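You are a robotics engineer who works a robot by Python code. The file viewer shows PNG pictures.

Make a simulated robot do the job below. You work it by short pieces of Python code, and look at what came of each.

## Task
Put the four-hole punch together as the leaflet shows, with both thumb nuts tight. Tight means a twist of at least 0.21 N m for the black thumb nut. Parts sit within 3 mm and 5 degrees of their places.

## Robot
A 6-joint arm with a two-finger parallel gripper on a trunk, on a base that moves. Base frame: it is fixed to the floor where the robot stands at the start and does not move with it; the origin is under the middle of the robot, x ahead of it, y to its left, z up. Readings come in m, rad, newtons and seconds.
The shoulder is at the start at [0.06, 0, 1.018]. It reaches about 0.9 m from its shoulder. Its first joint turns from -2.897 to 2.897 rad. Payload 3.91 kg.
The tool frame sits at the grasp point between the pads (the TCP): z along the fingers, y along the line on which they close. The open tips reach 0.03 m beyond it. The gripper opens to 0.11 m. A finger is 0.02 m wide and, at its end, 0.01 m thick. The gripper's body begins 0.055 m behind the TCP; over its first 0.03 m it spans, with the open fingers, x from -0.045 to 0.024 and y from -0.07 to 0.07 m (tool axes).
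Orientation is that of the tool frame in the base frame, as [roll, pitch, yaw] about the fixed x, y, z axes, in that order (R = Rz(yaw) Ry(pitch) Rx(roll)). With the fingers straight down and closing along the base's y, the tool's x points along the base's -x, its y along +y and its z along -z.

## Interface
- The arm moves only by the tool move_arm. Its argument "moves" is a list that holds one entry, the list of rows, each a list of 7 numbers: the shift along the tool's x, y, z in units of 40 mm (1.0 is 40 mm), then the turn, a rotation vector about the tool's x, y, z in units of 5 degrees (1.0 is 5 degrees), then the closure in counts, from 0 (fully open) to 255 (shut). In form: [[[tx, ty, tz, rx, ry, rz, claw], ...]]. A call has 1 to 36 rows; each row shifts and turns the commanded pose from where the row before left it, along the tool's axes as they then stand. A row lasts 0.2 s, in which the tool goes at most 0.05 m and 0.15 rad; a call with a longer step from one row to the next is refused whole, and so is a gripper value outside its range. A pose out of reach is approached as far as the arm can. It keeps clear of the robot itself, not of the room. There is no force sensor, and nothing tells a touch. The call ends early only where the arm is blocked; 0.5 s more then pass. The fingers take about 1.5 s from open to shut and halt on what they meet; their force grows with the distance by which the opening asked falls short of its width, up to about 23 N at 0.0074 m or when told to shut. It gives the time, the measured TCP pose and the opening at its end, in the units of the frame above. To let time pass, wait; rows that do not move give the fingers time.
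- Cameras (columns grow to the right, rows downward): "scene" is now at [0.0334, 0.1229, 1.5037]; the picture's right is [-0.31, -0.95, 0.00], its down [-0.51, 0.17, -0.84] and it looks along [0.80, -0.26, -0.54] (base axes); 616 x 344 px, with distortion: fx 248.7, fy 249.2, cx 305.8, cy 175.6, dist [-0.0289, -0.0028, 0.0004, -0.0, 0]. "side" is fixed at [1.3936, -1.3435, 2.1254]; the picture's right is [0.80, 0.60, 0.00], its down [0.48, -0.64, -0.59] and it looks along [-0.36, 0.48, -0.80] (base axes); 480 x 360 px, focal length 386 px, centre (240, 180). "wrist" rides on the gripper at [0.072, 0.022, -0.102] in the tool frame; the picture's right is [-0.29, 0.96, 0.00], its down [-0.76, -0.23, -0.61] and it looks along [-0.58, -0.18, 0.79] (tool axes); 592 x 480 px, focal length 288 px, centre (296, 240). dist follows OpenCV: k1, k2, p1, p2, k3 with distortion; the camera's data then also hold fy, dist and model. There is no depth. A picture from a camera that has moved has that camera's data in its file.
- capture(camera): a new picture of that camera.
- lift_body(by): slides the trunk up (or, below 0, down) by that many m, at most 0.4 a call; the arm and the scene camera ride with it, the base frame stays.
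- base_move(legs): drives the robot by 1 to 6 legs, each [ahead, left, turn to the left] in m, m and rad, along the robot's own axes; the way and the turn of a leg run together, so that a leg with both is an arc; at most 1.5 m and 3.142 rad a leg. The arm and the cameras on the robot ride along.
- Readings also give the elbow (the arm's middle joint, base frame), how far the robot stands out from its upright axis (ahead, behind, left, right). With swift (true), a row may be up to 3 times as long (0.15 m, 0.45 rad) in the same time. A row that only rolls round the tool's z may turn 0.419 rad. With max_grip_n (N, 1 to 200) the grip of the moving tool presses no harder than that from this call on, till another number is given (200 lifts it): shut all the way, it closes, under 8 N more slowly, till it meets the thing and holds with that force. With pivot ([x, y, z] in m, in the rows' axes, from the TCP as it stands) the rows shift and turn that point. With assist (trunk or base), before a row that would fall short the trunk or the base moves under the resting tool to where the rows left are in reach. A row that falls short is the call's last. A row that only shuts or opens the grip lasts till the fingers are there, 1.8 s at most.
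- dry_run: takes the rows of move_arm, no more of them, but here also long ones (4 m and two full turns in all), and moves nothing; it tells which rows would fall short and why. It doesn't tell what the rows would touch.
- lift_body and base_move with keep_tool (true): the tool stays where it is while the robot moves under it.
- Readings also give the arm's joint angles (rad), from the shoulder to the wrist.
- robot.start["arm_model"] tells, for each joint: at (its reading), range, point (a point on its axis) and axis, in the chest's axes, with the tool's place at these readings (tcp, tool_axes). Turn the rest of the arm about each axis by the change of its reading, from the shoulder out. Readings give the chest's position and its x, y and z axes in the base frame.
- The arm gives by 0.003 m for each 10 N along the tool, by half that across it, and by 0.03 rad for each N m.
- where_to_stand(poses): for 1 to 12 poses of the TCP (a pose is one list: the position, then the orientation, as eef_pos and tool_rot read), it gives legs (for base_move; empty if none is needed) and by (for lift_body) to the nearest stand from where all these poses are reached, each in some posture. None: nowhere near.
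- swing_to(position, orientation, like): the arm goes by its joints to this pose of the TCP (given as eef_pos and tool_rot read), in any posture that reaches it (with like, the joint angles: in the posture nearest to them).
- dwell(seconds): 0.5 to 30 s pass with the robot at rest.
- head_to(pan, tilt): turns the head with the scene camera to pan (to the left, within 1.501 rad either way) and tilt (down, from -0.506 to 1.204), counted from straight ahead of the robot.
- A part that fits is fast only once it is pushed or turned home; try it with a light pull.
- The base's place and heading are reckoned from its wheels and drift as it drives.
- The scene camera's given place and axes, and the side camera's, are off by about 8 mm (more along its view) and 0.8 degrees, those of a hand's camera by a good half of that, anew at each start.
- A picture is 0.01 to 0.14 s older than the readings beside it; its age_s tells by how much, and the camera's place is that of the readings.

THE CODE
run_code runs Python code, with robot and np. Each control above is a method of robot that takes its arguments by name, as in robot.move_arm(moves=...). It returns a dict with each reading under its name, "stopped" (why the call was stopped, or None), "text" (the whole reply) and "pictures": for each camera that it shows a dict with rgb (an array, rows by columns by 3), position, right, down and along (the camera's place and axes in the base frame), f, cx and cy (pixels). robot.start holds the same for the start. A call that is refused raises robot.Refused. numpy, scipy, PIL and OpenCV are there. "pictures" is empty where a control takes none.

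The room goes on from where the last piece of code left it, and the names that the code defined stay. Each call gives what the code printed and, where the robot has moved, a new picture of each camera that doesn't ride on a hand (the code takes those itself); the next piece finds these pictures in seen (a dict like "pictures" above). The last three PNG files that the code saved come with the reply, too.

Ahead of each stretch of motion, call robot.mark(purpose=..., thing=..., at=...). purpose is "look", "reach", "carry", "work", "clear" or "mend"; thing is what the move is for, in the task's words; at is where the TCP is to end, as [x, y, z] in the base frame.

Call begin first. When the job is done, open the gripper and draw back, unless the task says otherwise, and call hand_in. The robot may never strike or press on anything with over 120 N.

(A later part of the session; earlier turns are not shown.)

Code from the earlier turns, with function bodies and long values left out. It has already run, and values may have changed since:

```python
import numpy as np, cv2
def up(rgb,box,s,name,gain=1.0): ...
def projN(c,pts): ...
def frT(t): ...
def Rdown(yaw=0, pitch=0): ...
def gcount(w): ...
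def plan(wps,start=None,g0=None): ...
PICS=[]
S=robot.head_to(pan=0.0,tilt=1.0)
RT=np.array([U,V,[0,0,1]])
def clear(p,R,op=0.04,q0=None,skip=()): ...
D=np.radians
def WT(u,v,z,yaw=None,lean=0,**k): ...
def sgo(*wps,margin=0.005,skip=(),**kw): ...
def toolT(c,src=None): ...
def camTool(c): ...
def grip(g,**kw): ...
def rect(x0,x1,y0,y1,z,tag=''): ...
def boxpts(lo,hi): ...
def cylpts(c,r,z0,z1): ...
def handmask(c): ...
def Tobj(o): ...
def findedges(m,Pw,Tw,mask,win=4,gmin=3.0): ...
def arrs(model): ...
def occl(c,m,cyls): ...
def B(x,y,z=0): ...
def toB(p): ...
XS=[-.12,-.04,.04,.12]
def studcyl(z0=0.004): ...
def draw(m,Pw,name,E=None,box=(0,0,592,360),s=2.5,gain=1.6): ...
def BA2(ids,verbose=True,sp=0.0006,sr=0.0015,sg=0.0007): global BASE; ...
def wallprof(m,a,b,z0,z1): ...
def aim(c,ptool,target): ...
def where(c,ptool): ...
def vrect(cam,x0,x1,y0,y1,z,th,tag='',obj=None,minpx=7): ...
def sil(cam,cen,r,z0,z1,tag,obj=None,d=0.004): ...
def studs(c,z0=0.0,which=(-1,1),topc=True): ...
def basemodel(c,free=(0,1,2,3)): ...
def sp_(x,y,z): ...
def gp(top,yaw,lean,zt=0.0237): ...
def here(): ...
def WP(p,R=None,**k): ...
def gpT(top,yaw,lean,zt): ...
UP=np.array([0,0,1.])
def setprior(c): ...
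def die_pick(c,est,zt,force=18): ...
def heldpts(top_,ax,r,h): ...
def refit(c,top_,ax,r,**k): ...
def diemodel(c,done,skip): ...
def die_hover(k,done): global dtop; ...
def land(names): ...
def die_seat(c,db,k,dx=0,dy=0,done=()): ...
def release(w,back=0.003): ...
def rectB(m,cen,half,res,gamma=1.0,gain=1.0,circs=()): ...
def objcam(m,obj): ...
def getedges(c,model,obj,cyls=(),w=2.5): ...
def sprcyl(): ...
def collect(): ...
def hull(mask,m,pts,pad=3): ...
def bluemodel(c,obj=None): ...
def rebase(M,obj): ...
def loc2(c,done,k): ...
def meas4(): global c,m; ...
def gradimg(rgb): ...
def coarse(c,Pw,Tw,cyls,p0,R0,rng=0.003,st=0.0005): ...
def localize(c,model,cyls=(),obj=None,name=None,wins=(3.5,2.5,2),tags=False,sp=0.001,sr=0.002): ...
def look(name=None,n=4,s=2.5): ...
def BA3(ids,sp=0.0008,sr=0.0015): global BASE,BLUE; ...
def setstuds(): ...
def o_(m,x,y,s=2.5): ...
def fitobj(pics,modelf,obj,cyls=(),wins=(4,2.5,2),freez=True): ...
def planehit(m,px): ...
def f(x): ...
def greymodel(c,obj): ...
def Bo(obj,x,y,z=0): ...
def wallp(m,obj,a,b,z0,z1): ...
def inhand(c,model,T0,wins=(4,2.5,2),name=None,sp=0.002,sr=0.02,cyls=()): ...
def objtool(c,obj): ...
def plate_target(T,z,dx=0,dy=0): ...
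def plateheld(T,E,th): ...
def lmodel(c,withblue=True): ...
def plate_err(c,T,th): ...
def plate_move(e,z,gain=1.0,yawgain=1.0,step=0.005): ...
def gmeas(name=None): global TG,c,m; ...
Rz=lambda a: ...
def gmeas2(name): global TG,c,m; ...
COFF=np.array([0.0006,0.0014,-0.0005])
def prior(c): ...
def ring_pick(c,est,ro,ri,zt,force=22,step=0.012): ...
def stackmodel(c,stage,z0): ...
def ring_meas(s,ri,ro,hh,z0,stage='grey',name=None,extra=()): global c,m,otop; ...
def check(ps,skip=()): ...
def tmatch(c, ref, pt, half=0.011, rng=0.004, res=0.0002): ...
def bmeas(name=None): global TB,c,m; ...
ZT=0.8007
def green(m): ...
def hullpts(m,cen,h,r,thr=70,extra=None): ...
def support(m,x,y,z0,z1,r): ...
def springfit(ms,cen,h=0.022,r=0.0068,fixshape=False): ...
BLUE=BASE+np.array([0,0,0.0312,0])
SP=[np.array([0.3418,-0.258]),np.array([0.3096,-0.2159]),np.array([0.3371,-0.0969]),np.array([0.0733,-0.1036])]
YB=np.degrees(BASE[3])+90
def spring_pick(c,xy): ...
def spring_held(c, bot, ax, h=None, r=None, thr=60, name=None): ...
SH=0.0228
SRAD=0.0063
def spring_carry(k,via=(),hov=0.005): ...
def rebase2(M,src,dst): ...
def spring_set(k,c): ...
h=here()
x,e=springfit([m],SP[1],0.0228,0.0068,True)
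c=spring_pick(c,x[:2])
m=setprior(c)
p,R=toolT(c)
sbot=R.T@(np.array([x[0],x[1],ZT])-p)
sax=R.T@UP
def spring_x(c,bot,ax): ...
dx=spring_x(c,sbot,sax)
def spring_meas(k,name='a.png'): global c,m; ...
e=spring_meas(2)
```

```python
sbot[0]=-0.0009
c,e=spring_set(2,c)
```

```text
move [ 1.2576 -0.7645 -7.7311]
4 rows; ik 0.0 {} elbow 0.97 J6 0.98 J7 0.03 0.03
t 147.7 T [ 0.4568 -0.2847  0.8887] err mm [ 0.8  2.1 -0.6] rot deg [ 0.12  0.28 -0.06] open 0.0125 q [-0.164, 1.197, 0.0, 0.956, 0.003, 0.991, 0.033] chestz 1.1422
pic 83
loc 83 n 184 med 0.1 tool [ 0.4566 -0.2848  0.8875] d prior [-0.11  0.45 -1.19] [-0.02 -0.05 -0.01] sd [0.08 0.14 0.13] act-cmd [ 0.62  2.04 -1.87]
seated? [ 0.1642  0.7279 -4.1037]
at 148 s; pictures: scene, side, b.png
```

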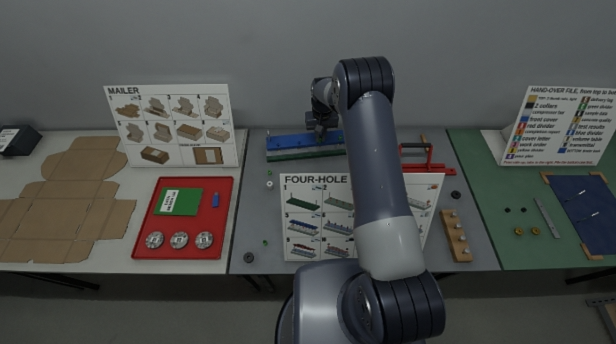

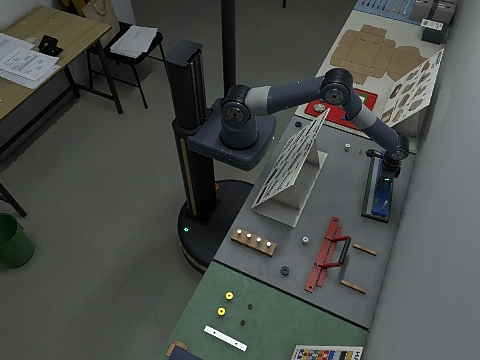

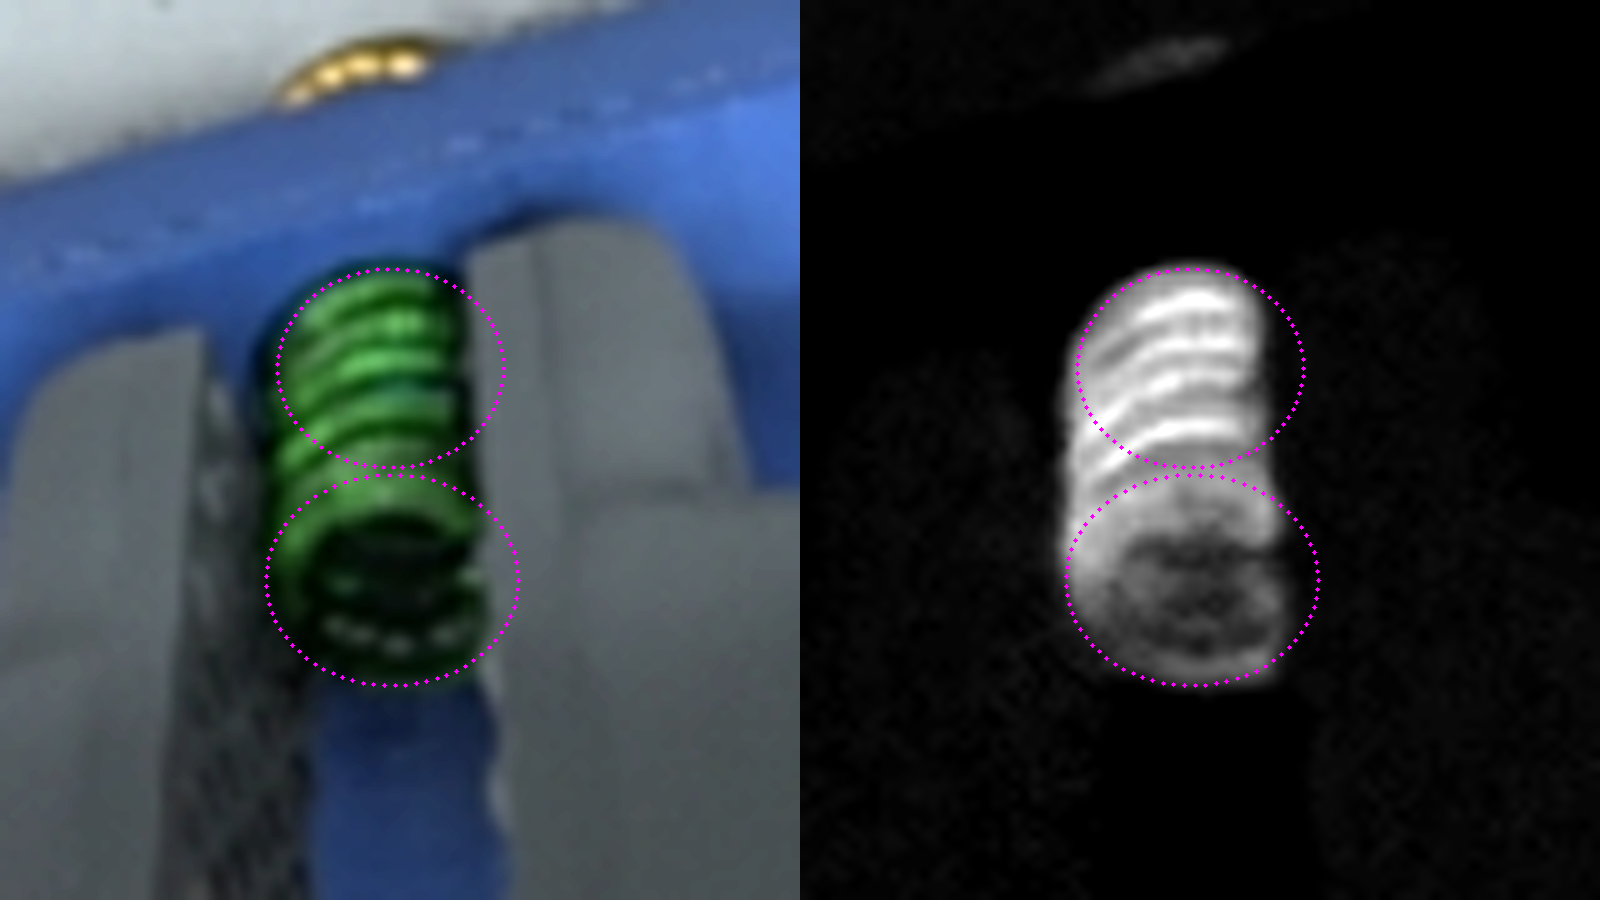

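```python
def spring_next(k,via=None,yaw=None):
    global c,m,x
    robot.mark(purpose='clear',thing='green spring',at=list(frT(here()+[0,0,0.03])))
    grip(gcount(0.030),quiet=True)
    c=look();up(c['rgb'],(240,140,370,260),5,'b.png',1.6)
    h=here();yaw=YB if yaw is None else yaw
    robot.mark(purpose='reach',thing='green spring',at=list(frT([*SP[k],0.841])))
    d=h[:2]-SP[k];d=d/np.linalg.norm(d)*0.025
    sgo(WT(h[0],h[1],0.925,r=0.012,step=0.025),*(via or [WT(*(SP[k]+d),0.915,yaw,r=0.03)]),WT(*(SP[k]-COFF[:2]),0.870,yaw))
    c=look('a.png');m=setprior(c);x,e=springfit([m],SP[k],0.0228,0.0068,True);print(x,e)
spring_next(2)
```

```text
pic 84
8 rows; ik 0.0 {} elbow 0.97 J6 0.83 J7 0.03 0.42
t 150.3 T [ 0.3358 -0.0985  0.8699] err mm [ 0.1  0.1 -0.1] rot deg [-0.18  0.24 -0.11] open 0.0307 q [-0.55, 1.133, 0.0, 1.176, 0.0, 0.836, 0.422] chestz 1.1422
pic 85
[ 0.3364 -0.0964  0.0228  0.0068] 0.17723636867080472
at 150 s; pictures: scene, side, b.png, a.png
```

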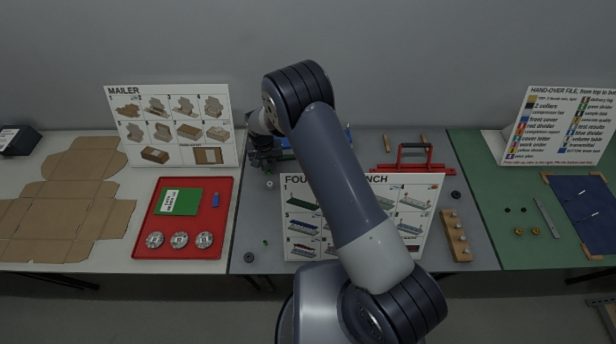

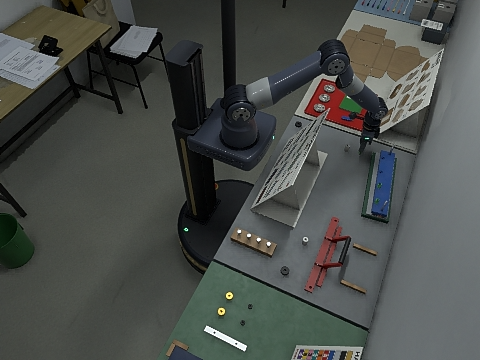

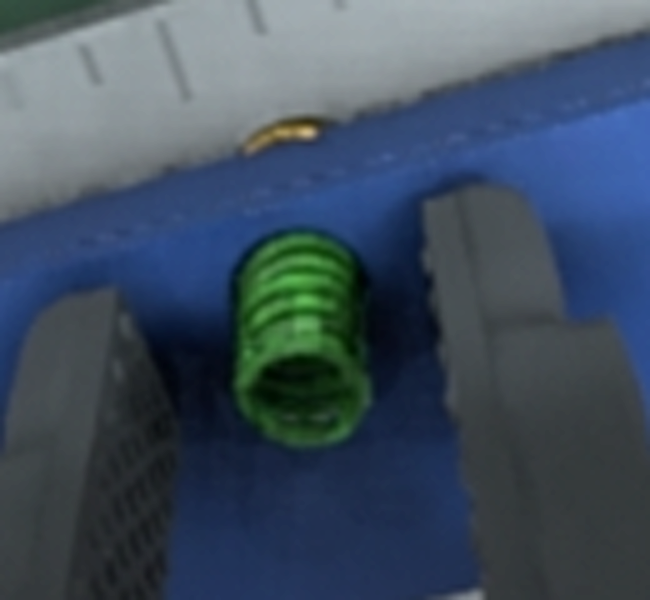

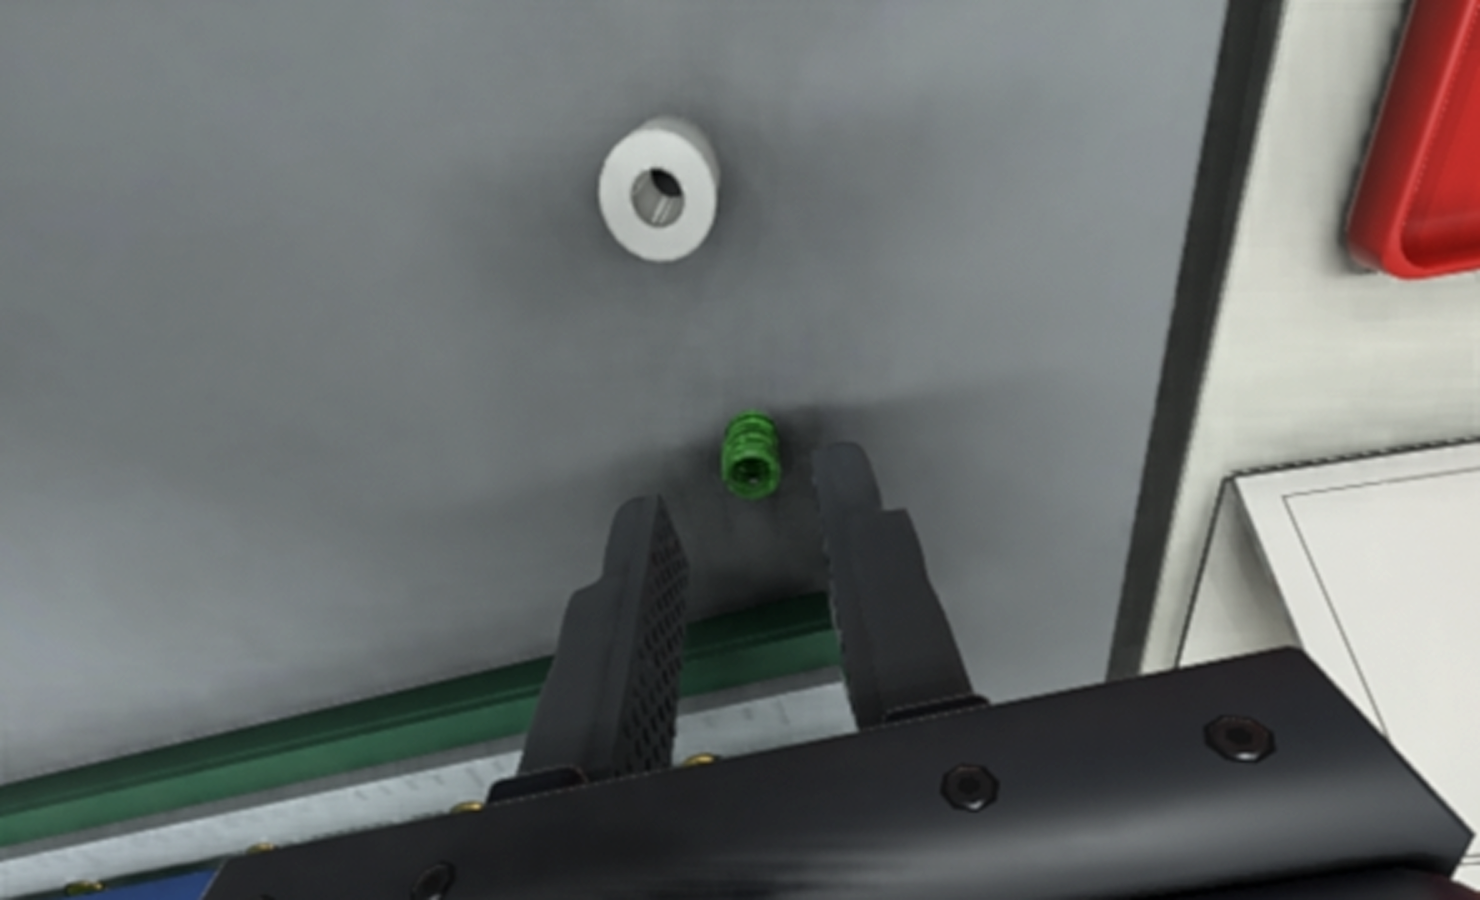

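```python
def spring_grab():
    global c,m,sbot,sax
    c=spring_pick(c,x[:2])
    m=setprior(c);p,R=toolT(c);sbot=R.T@(np.array([x[0],x[1],ZT])-p);sax=R.T@UP;print(p,sbot,sax);sbot[1]=0
    dx=spring_x(c,sbot,sax);sbot[0]+=dx.mean();spring_held(c,sbot,sax,name='c.png')
    assert 0.011<S['opening']<0.0135 and abs(dx[0]-dx[1])<0.002 and abs(sbot[0])<0.004
spring_grab()
spring_carry(1);e=spring_meas(1)
```

```text
target [ 0.336  -0.0973  0.8406]
3 rows; ik 0.0 {} elbow 1.16 J6 0.79 J7 0.42 0.42
t 151.3 T [ 0.3372 -0.0966  0.8386] err mm [ 1.1  0.8 -2. ] rot deg [-0.22  0.35 -0.11] open 0.0307 q [-0.552, 1.199, 0.0, 1.15, 0.002, 0.796, 0.422] chestz 1.1422
t 153.0 T [ 0.3373 -0.0971  0.8388] err mm [ 1.2  0.2 -1.8] rot deg [-0.15  0.37 -0.11] open 0.0131 q [-0.55, 1.199, 0.0, 1.15, 0.002, 0.796, 0.421] chestz 1.1422
pic 86
[ 0.3368 -0.0964  0.8397] [0.0001 0.     0.039 ] [ 0.0063 -0.0009 -1.    ]
x shifts bottom, top (mm) [-0.686  -0.0321]
8 rows; ik 0.0 {} elbow 0.93 J6 0.81 J7 0.17 0.42
t 155.0 T [ 0.447  -0.2053  0.8943] err mm [ 1.9  1.3 -1.5] rot deg [-0.18  0.06 -0.06] open 0.013 q [-0.298, 1.204, 0.0, 0.915, -0.002, 1.023, 0.169] chestz 1.1422
pic 87
loc 87 n 223 med 0.13 tool [ 0.4468 -0.2054  0.8936] d prior [ 0.45  0.17 -1.06] [ 0.08 -0.09 -0.01] sd [0.07 0.18 0.13] act-cmd [ 1.7   1.27 -2.21]
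{'bB': (62, 0.07), 'bF': (81, 0.08), 'bH': (27, -0.33), 'bL': (11, -0.07), 'bP': (30, -0.34), 'bR': (12, -0.06)}
spring bottom vs counterbore [0.3375 1.0834 3.294 ]
at 155 s; pictures: scene, side, c.png, a.png, b.png
```

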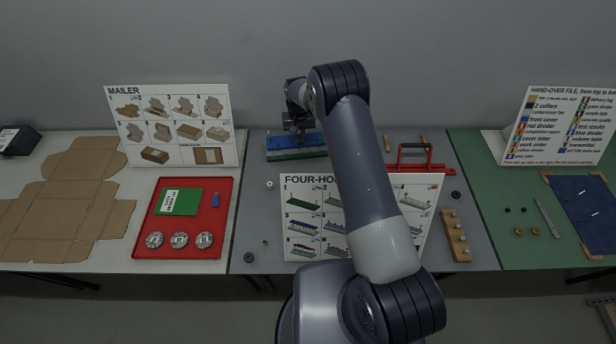

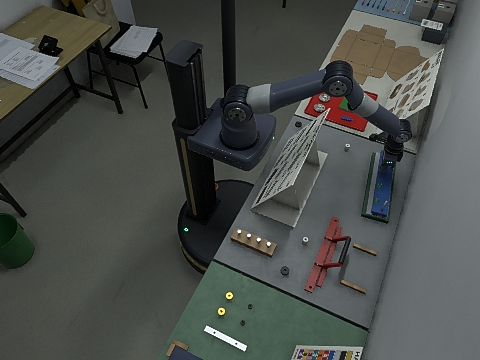

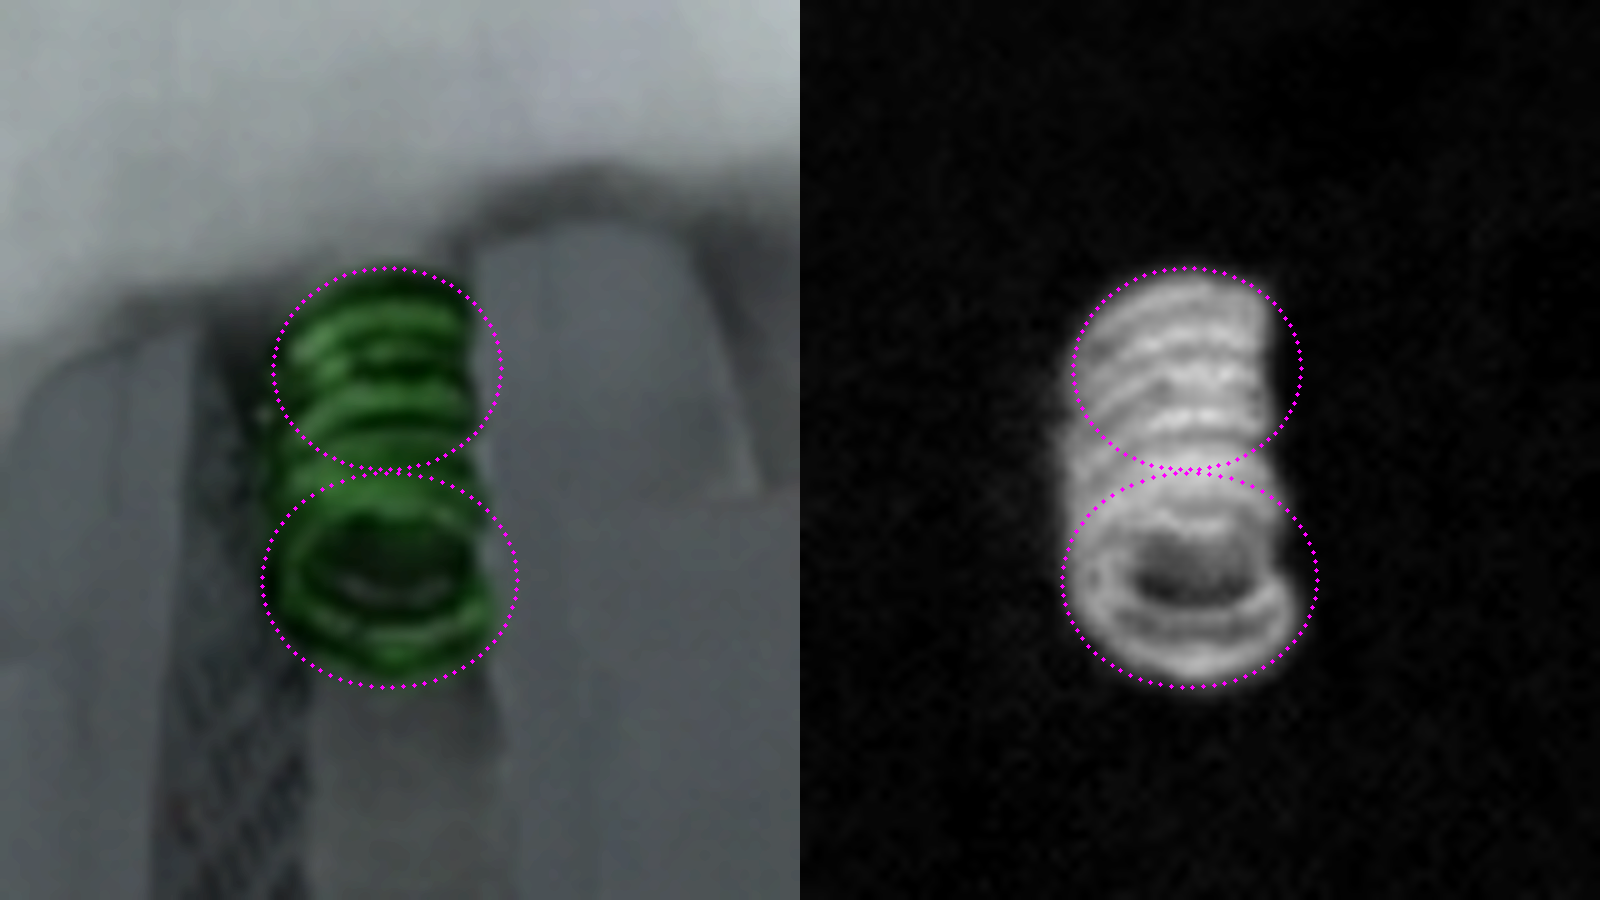

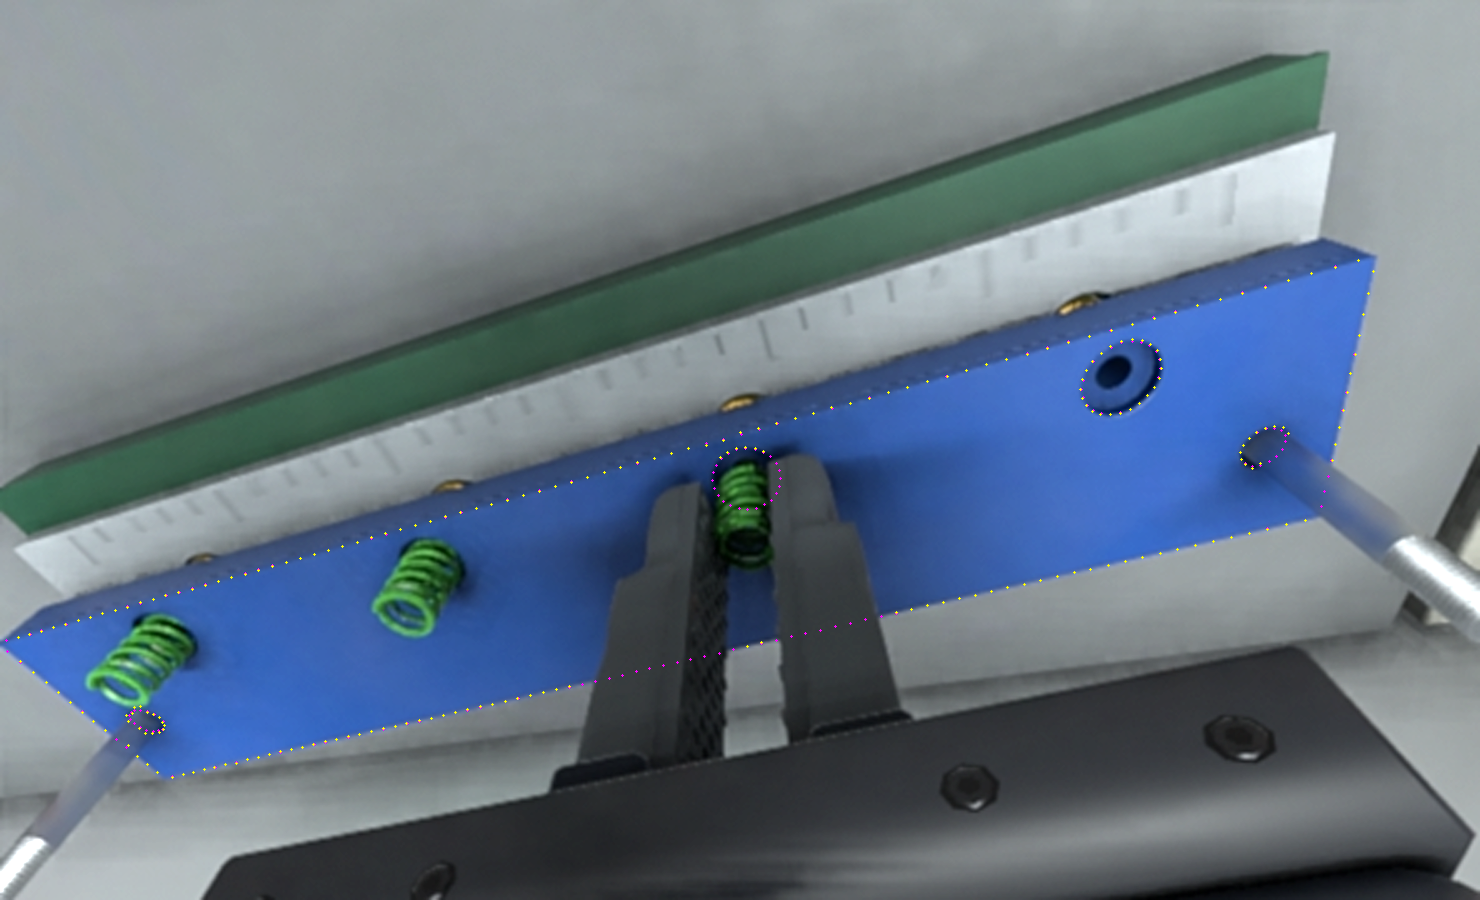

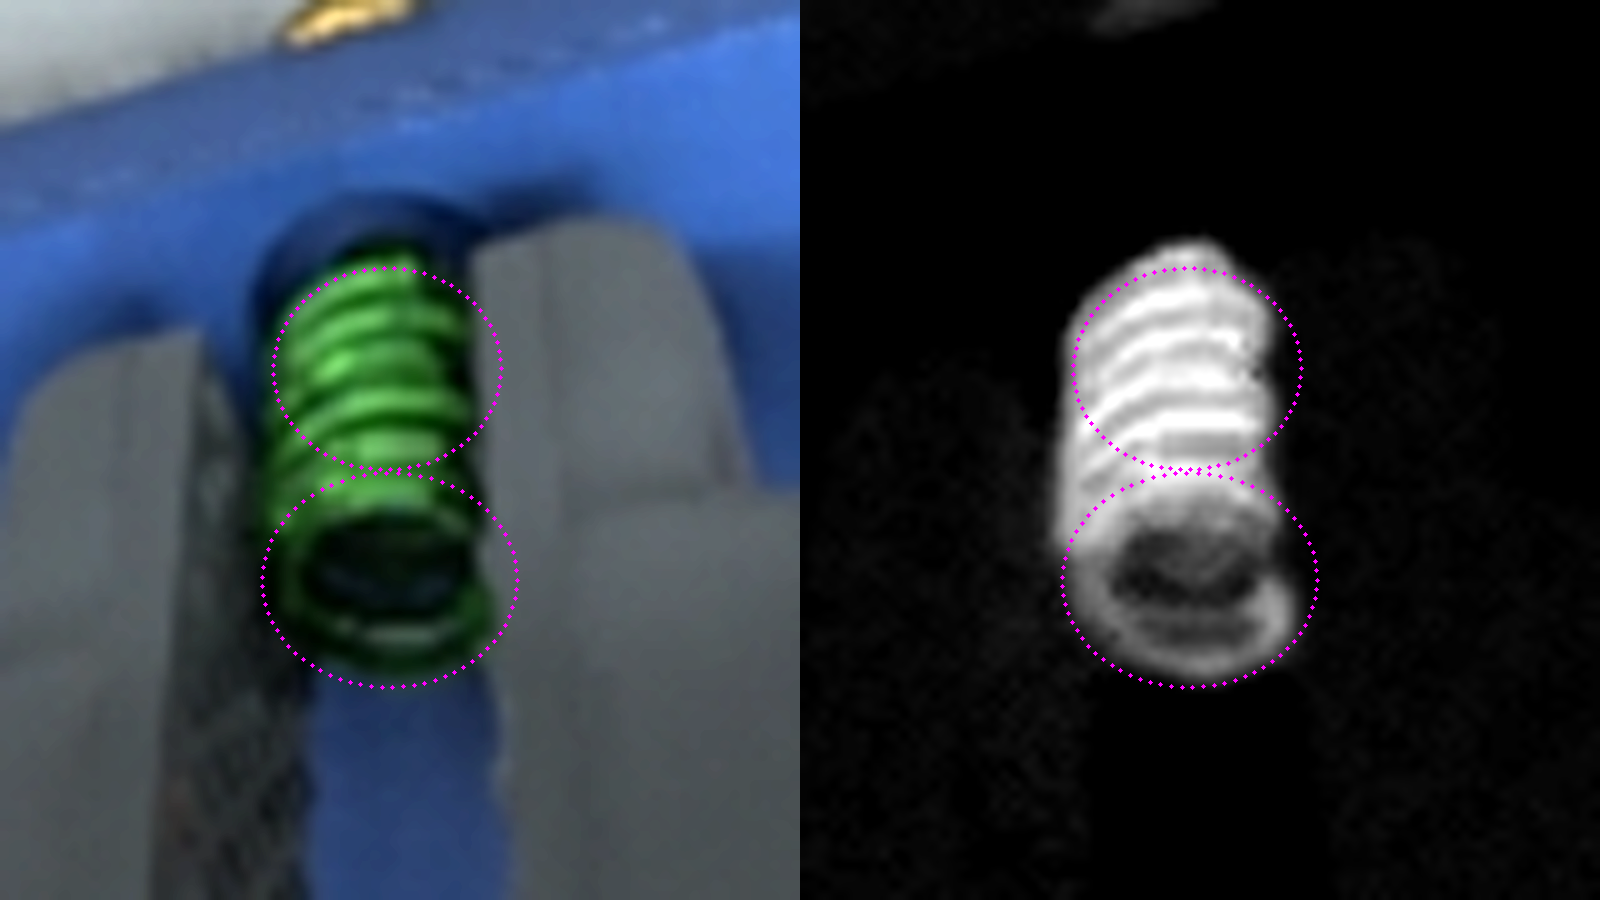

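```python
sbot[0]=0.0001
c,e=spring_set(1,c)
# check the way to the fourth spring (no motion)
for yaw in (YB,0,-10):
    ps=plan([WT(here()[0],here()[1],0.925,r=0.012,g=gcount(.03)),WT(0.36,-0.11,0.92,yaw,r=0.05),WT(0.2,-0.075,0.915,yaw,r=0.05),WT(SP[3][0]+0.02,SP[3][1]+0.01,0.905,yaw,r=0.03),WT(*SP[3],0.87,yaw),WT(*SP[3],0.84,yaw)]);check(ps)
```

```text
move [-0.7953  0.2332 -6.4939]
3 rows; ik 0.0 {} elbow 0.93 J6 1.01 J7 0.17 0.17
t 156.0 T [ 0.4454 -0.2057  0.8878] err mm [ 1.1  0.7 -1.5] rot deg [-0.18  0.06 -0.06] open 0.013 q [-0.298, 1.215, 0.0, 0.918, -0.002, 1.011, 0.171] chestz 1.1422
pic 88
loc 88 n 263 med 0.15 tool [ 0.4453 -0.2051  0.8871] d prior [-0.11  0.71 -1.29] [ 0.08 -0.09  0.03] sd [0.06 0.13 0.09] act-cmd [ 1.04  1.29 -2.23]
seated? [-0.1156 -0.6468 -3.2216]
13 rows; ik 0.0 {'leaf': ('body2', 0.0)} elbow 0.94 J6 0.28 J7 0.17 0.82
13 rows; ik 0.0 {'leaf': ('body2', 0.0)} elbow 0.94 J6 0.28 J7 0.17 0.95
13 rows; ik 0.0 {'leaf': ('body', 0.0)} elbow 0.94 J6 0.28 J7 0.17 1.13
at 156 s; pictures: scene, side, b.png
```

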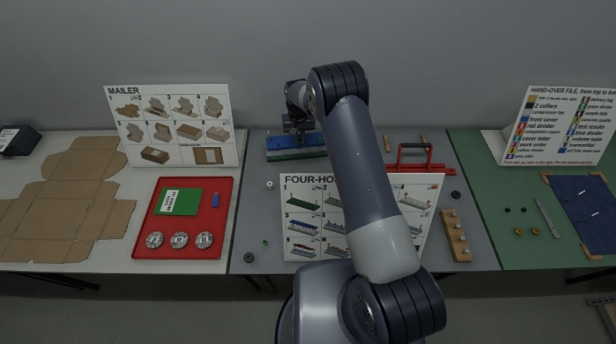

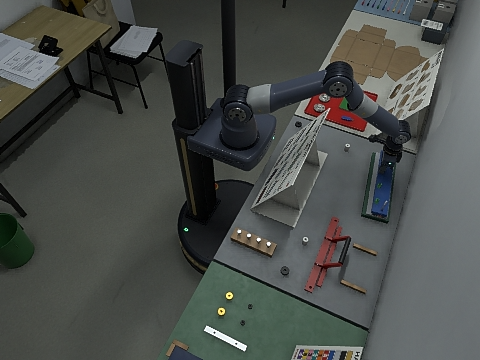

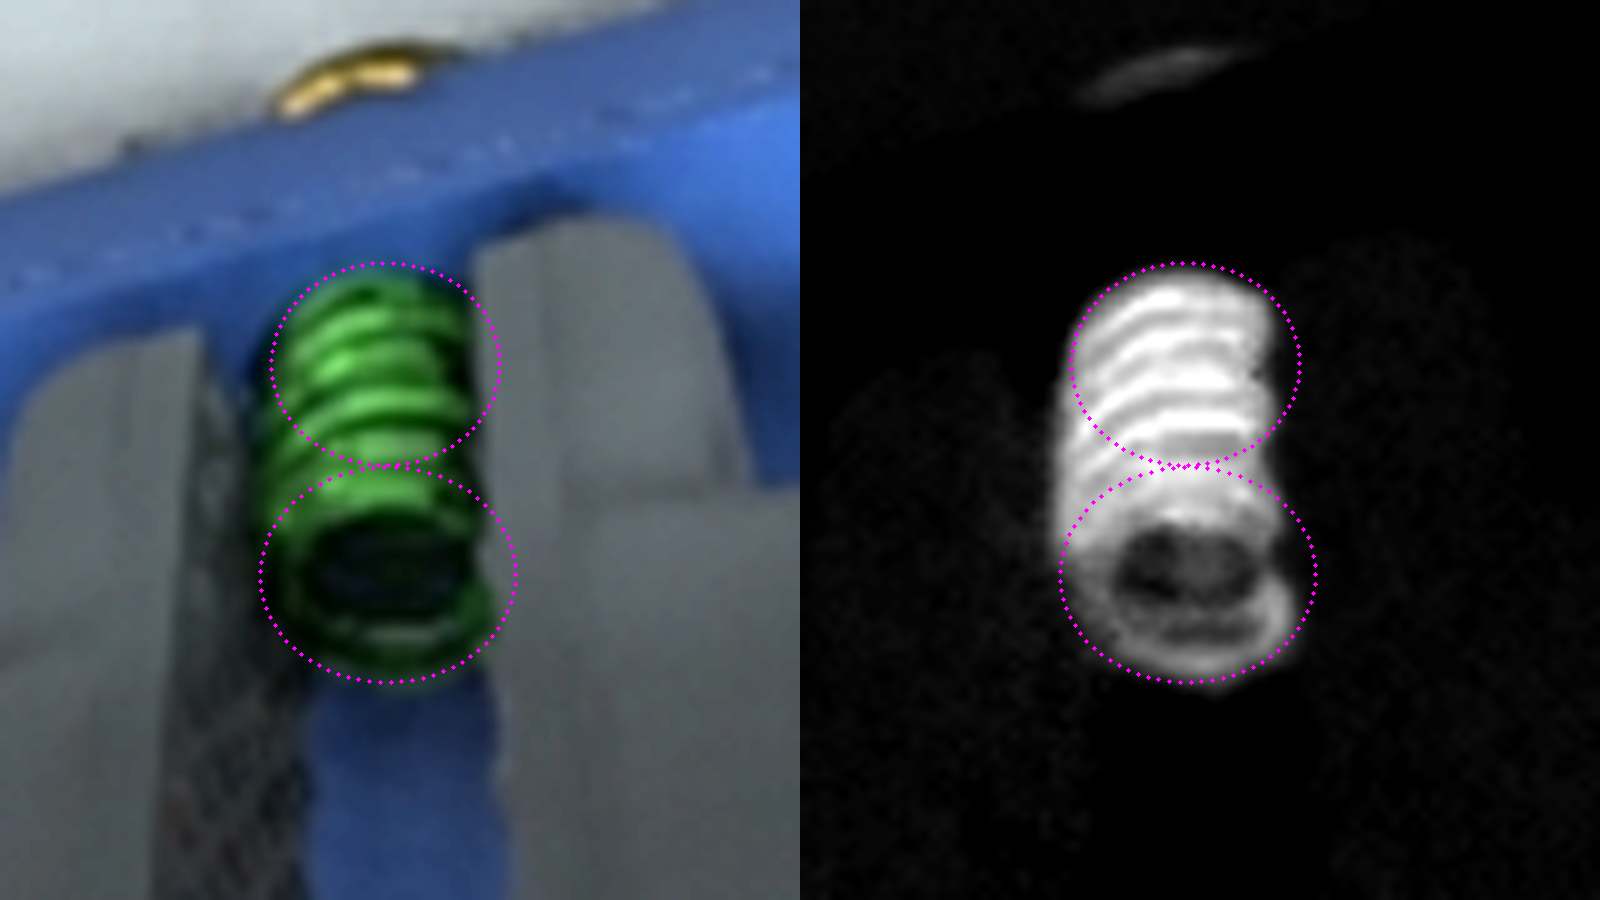

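```python
for yaw in (-30,-45,-60,-75,-90,-100):
    o=[clear(frT([*SP[3],z]),Rdown(D(yaw)),0.03)[2]['leaf'] for z in (0.84,0.87,0.9)];print(yaw,o)
for yaw in (-80,-90):
    ps=plan([WT(here()[0],here()[1],0.925,r=0.012,g=gcount(.03)),WT(0.34,-0.12,0.92,-25,r=0.05),WT(0.2,-0.075,0.915,yaw+15,r=0.05),WT(SP[3][0]+0.015,SP[3][1]+0.012,0.90,yaw,r=0.03),WT(*SP[3],0.87,yaw),WT(*SP[3],0.84,yaw)]);check(ps)
```

```text
-30 [('body', 0.0), ('body', 0.002), ('body', 0.015)]
-45 [('body', 0.0), ('body', 0.01), ('body', 0.021)]
-60 [('body', 0.007), ('body', 0.015), ('body', 0.023)]
-75 [('body', 0.012), ('body', 0.016), ('body', 0.021)]
-90 [('body', 0.013), ('body', 0.013), ('body', 0.013)]
-100 [('body2', 0.005), ('body2', 0.003), ('body2', 0.004)]
15 rows; ik 0.0 {'leaf': ('body', 0.013)} elbow 0.94 J6 0.28 J7 0.17 2.35
16 rows; ik 0.0 {'leaf': ('body', 0.013)} elbow 0.94 J6 0.28 J7 0.17 2.53
at 156 s; pictures: none, as the robot has not moved
```

```python
robot.mark(purpose='clear',thing='green spring',at=list(frT(here()+[0,0,0.03])))
grip(gcount(0.030),quiet=True)
c=look();up(c['rgb'],(240,140,370,260),5,'b.png',1.6)
R4=Rdown(D(-80),D(6));h=here()
hv=np.array([*SP[3],0.84])-RT@R4@np.array([0,0,0.030])-COFF*[1,1,0];print(hv)
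robot.mark(purpose='reach',thing='green spring',at=list(frT(hv-[0,0,0.03])))
sgo(WT(h[0],h[1],0.925,r=0.012,step=0.025),WT(0.34,-0.12,0.92,-25,2,r=0.05),WT(0.2,-0.075,0.915,-65,5,r=0.05),WT(hv[0]+0.015,hv[1]+0.012,0.90,-80,6,r=0.03),WP(hv,R4))
c=look('a.png');m=setprior(c);x,e=springfit([m],SP[3],0.0228,0.0068,True);print(x,e)
```

```text
pic 89
[ 0.0722 -0.1019  0.8698]
15 rows; ik 0.0 {'leaf': ('body2', 0.022)} elbow 0.93 J6 0.47 J7 0.17 2.54
t 160.8 T [ 0.0737 -0.099   0.8699] err mm [1.6 3.  0.1] rot deg [-0.06 -0.06 -0.02] open 0.0301 q [-0.993, 0.887, 0.0, 1.864, -0.161, 0.471, 2.538] chestz 1.1421
pic 90
[ 0.0709 -0.1049  0.0228  0.0068] 0.49976622402081716
at 161 s; pictures: scene, side, b.png, a.png
```

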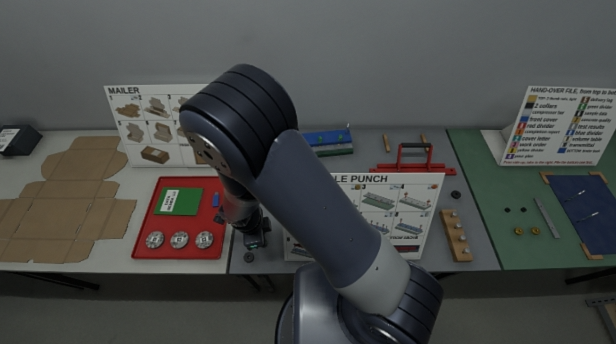

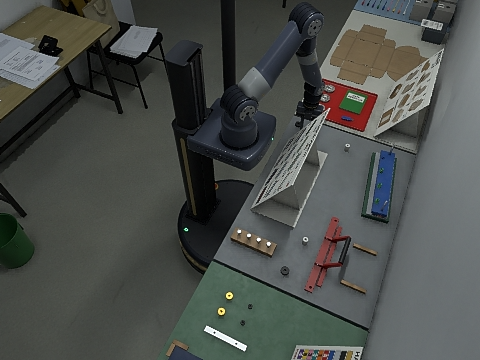

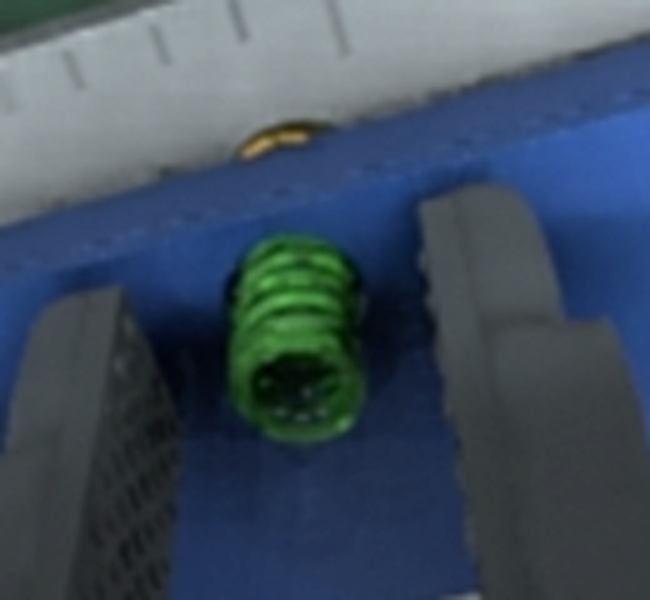

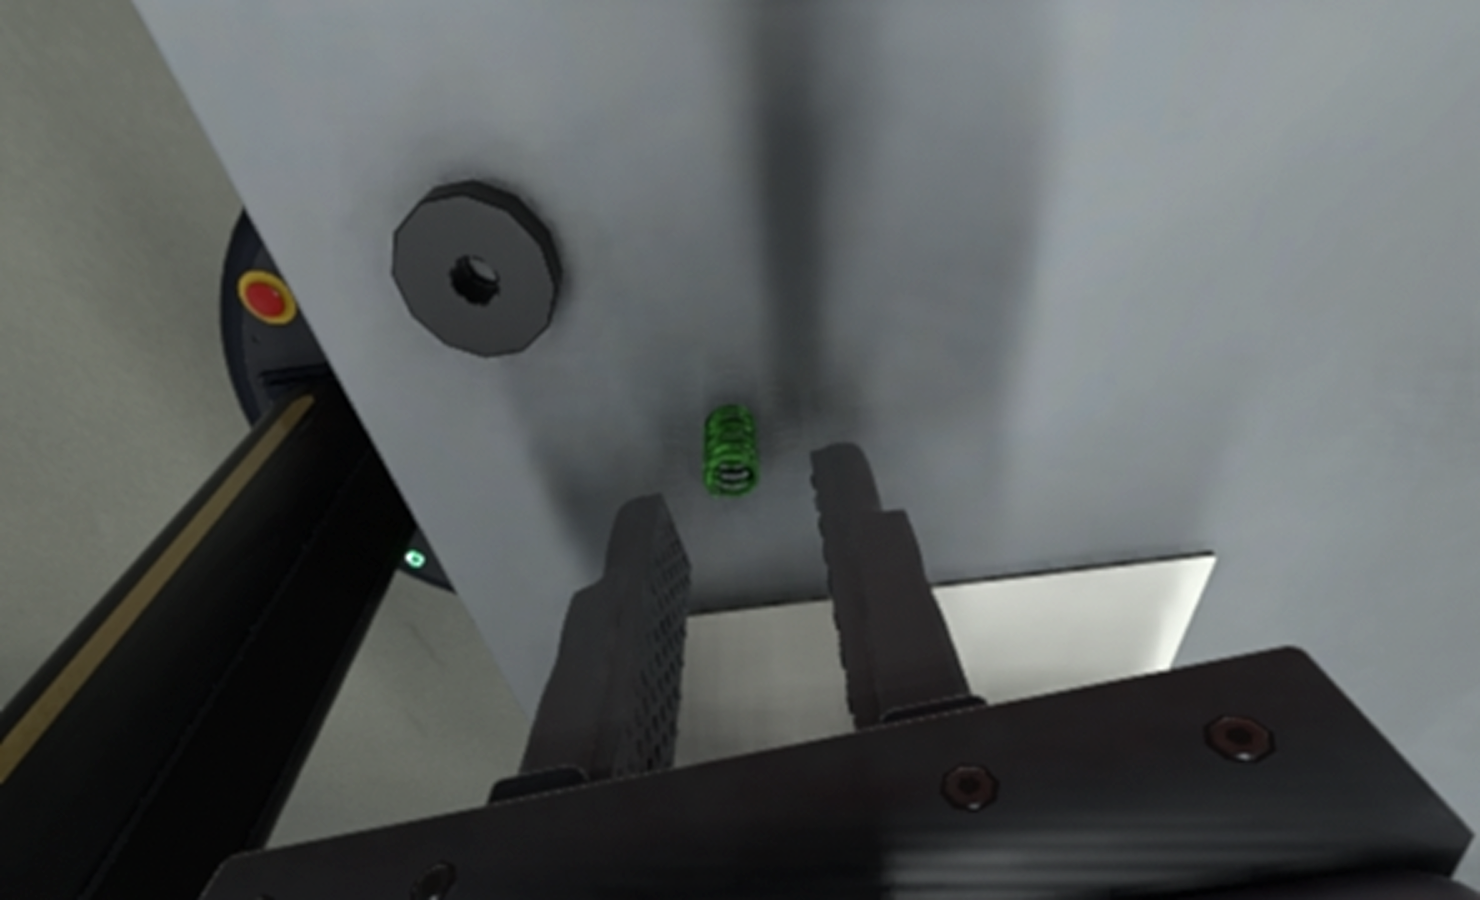

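```python
print(springfit([m],SP[3],0.0228,0.0068,False))
spring_grab()
```

```text
(array([ 0.0709, -0.1051,  0.0219,  0.0068]), np.float64(0.37701751274266826))
target [ 0.069  -0.1037  0.8406]
3 rows; ik 0.0 {'leaf': ('body', 0.02)} elbow 1.86 J6 0.4 J7 2.55 2.57
t 161.8 T [ 0.0687 -0.1013  0.8379] err mm [-0.3  2.4 -2.7] rot deg [-0.06 -0.06 -0.02] open 0.0301 q [-1.0, 0.974, 0.0, 1.852, -0.187, 0.398, 2.574] chestz 1.1421
t 164.0 T [ 0.0689 -0.1011  0.8382] err mm [-0.1  2.6 -2.4] rot deg [-0.13 -0.02  0.09] open 0.0133 q [-1.0, 0.972, 0.0, 1.85, -0.183, 0.403, 2.569] chestz 1.1421
pic 91
[ 0.0696 -0.1016  0.8395] [0.0007 0.0007 0.0389] [-0.1073 -0.0018 -0.9942]
x shifts bottom, top (mm) [-0.3319  1.0921]
at 164 s; pictures: scene, side, a.png, c.png
```

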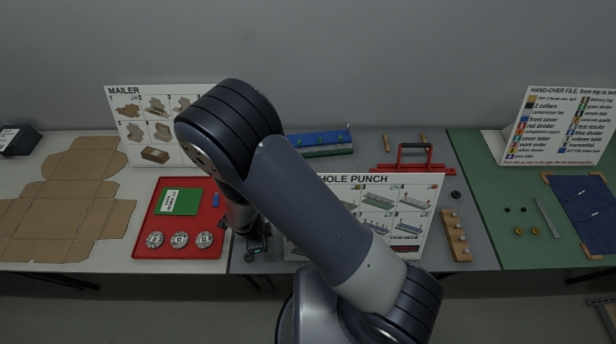

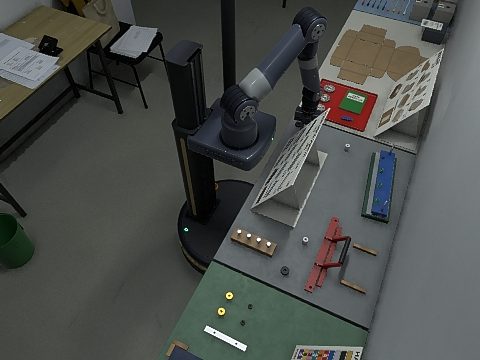

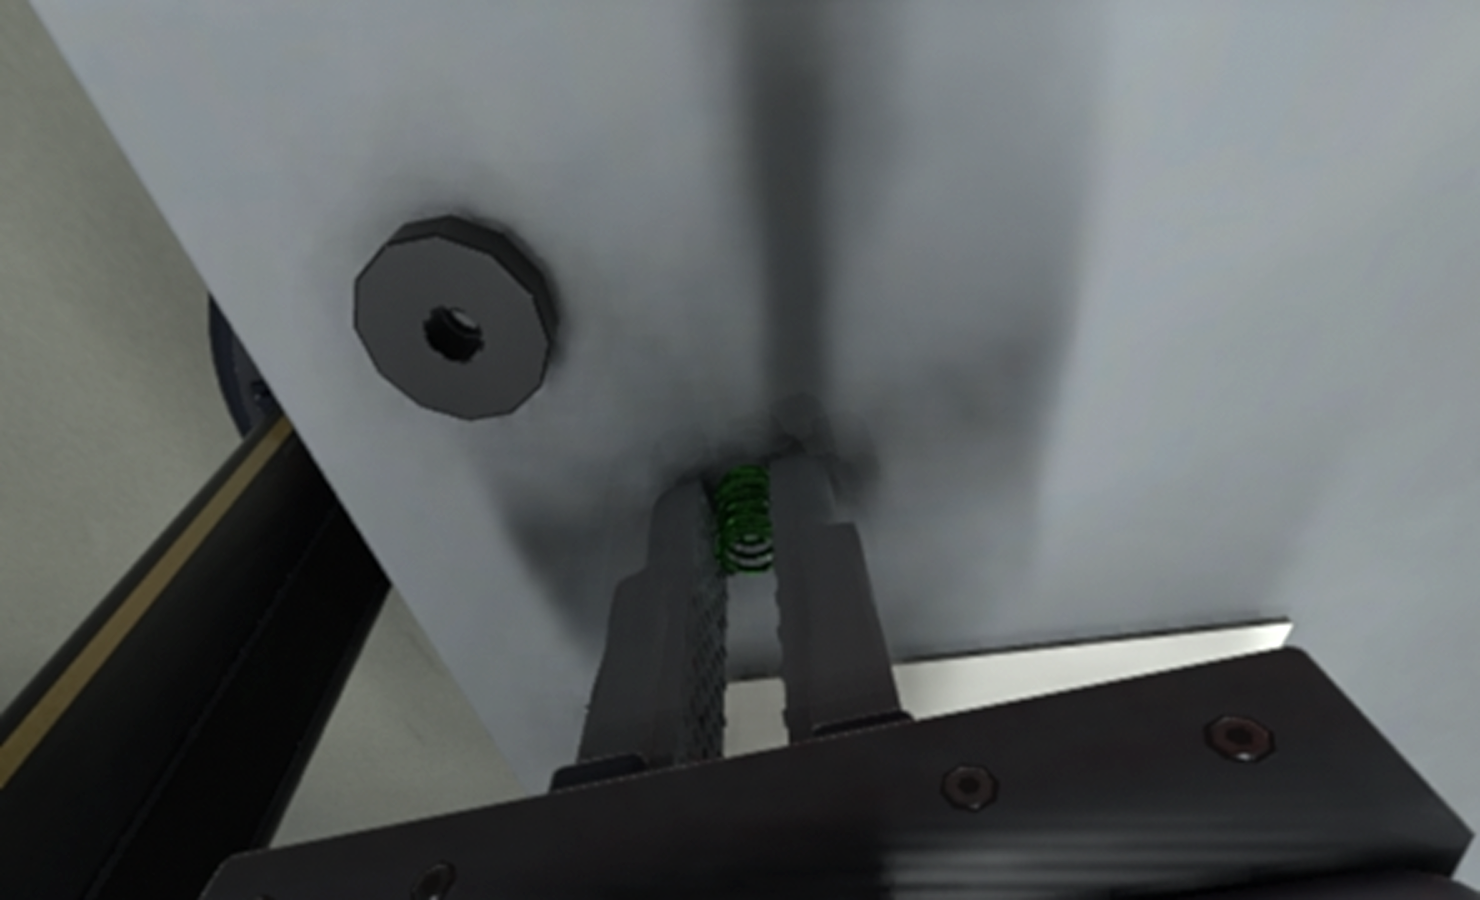

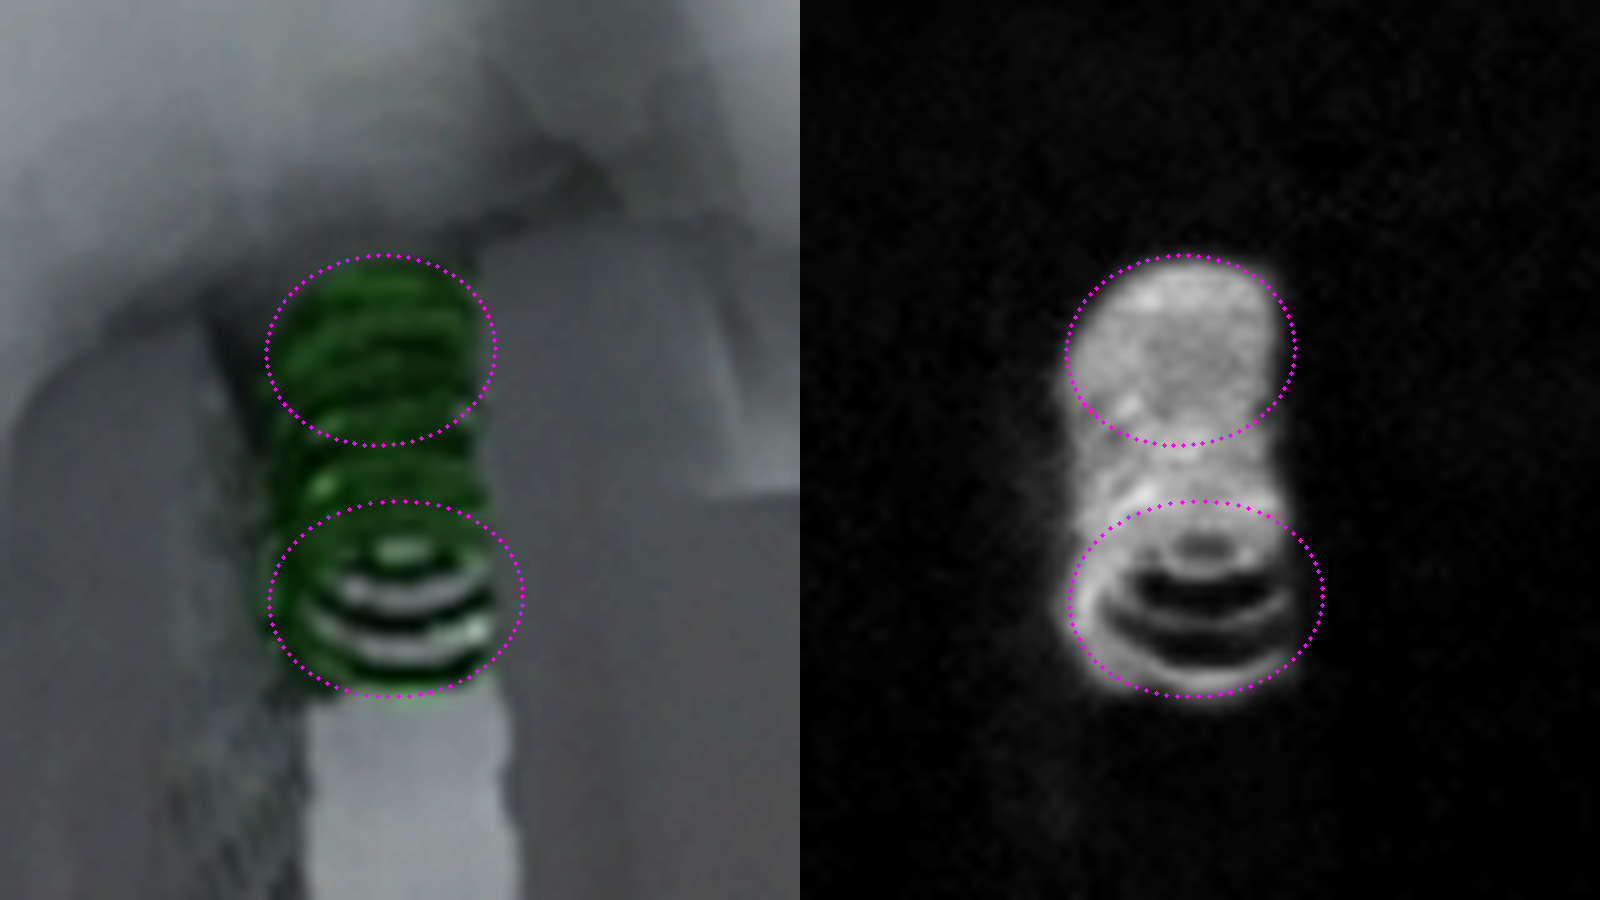

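```python
sbot[0]=0.0008
R5=Rdown(D(YB),D(6));tgt=Bo(BLUE,XS[0],0,0.006)-RT@R5@sbot-COFF;h=here()
robot.mark(purpose='carry',thing='green spring',at=list(frT(tgt-[0,0,0.009])))
sgo(WT(h[0]+0.005,h[1]+0.01,0.895,-80,6,r=0.025,step=0.03),WT(0.2,-0.075,0.915,-65,6,r=0.05),WT(0.33,-0.10,0.92,-20,6,r=0.05),WT(tgt[0],tgt[1],0.915,YB,6,r=0.015),WP(tgt,R5,step=0.012))
e=spring_meas(0)
```

```text
16 rows; ik 0.0 {'leaf': ('body', 0.024), 'stud': ('f', 0.017)} elbow 0.94 J6 0.43 J7 0.33 2.55
t 168.2 T [ 0.4338 -0.126   0.8951] err mm [ 2.4  1.7 -1.5] rot deg [-0.26 -0.04 -0.37] open 0.0132 q [-0.44, 1.194, 0.0, 0.935, -0.045, 0.915, 0.34] chestz 1.1423
pic 92
loc 92 n 153 med 0.08 tool [ 0.433  -0.1259  0.8953] d prior [ 0.13  0.5  -0.5 ] [ 0.04  0.03 -0.03] sd [0.17 0.14 0.32] act-cmd [ 1.59  1.83 -1.34]
{'bB': (57, -0.0), 'bF': (59, -0.01), 'bH': (14, -0.18), 'bL': (14, 0.08), 'bP': (9, -0.04)}
spring bottom vs counterbore [-0.115   0.9983  5.1554]
at 168 s; pictures: scene, side, a.png, b.png
```

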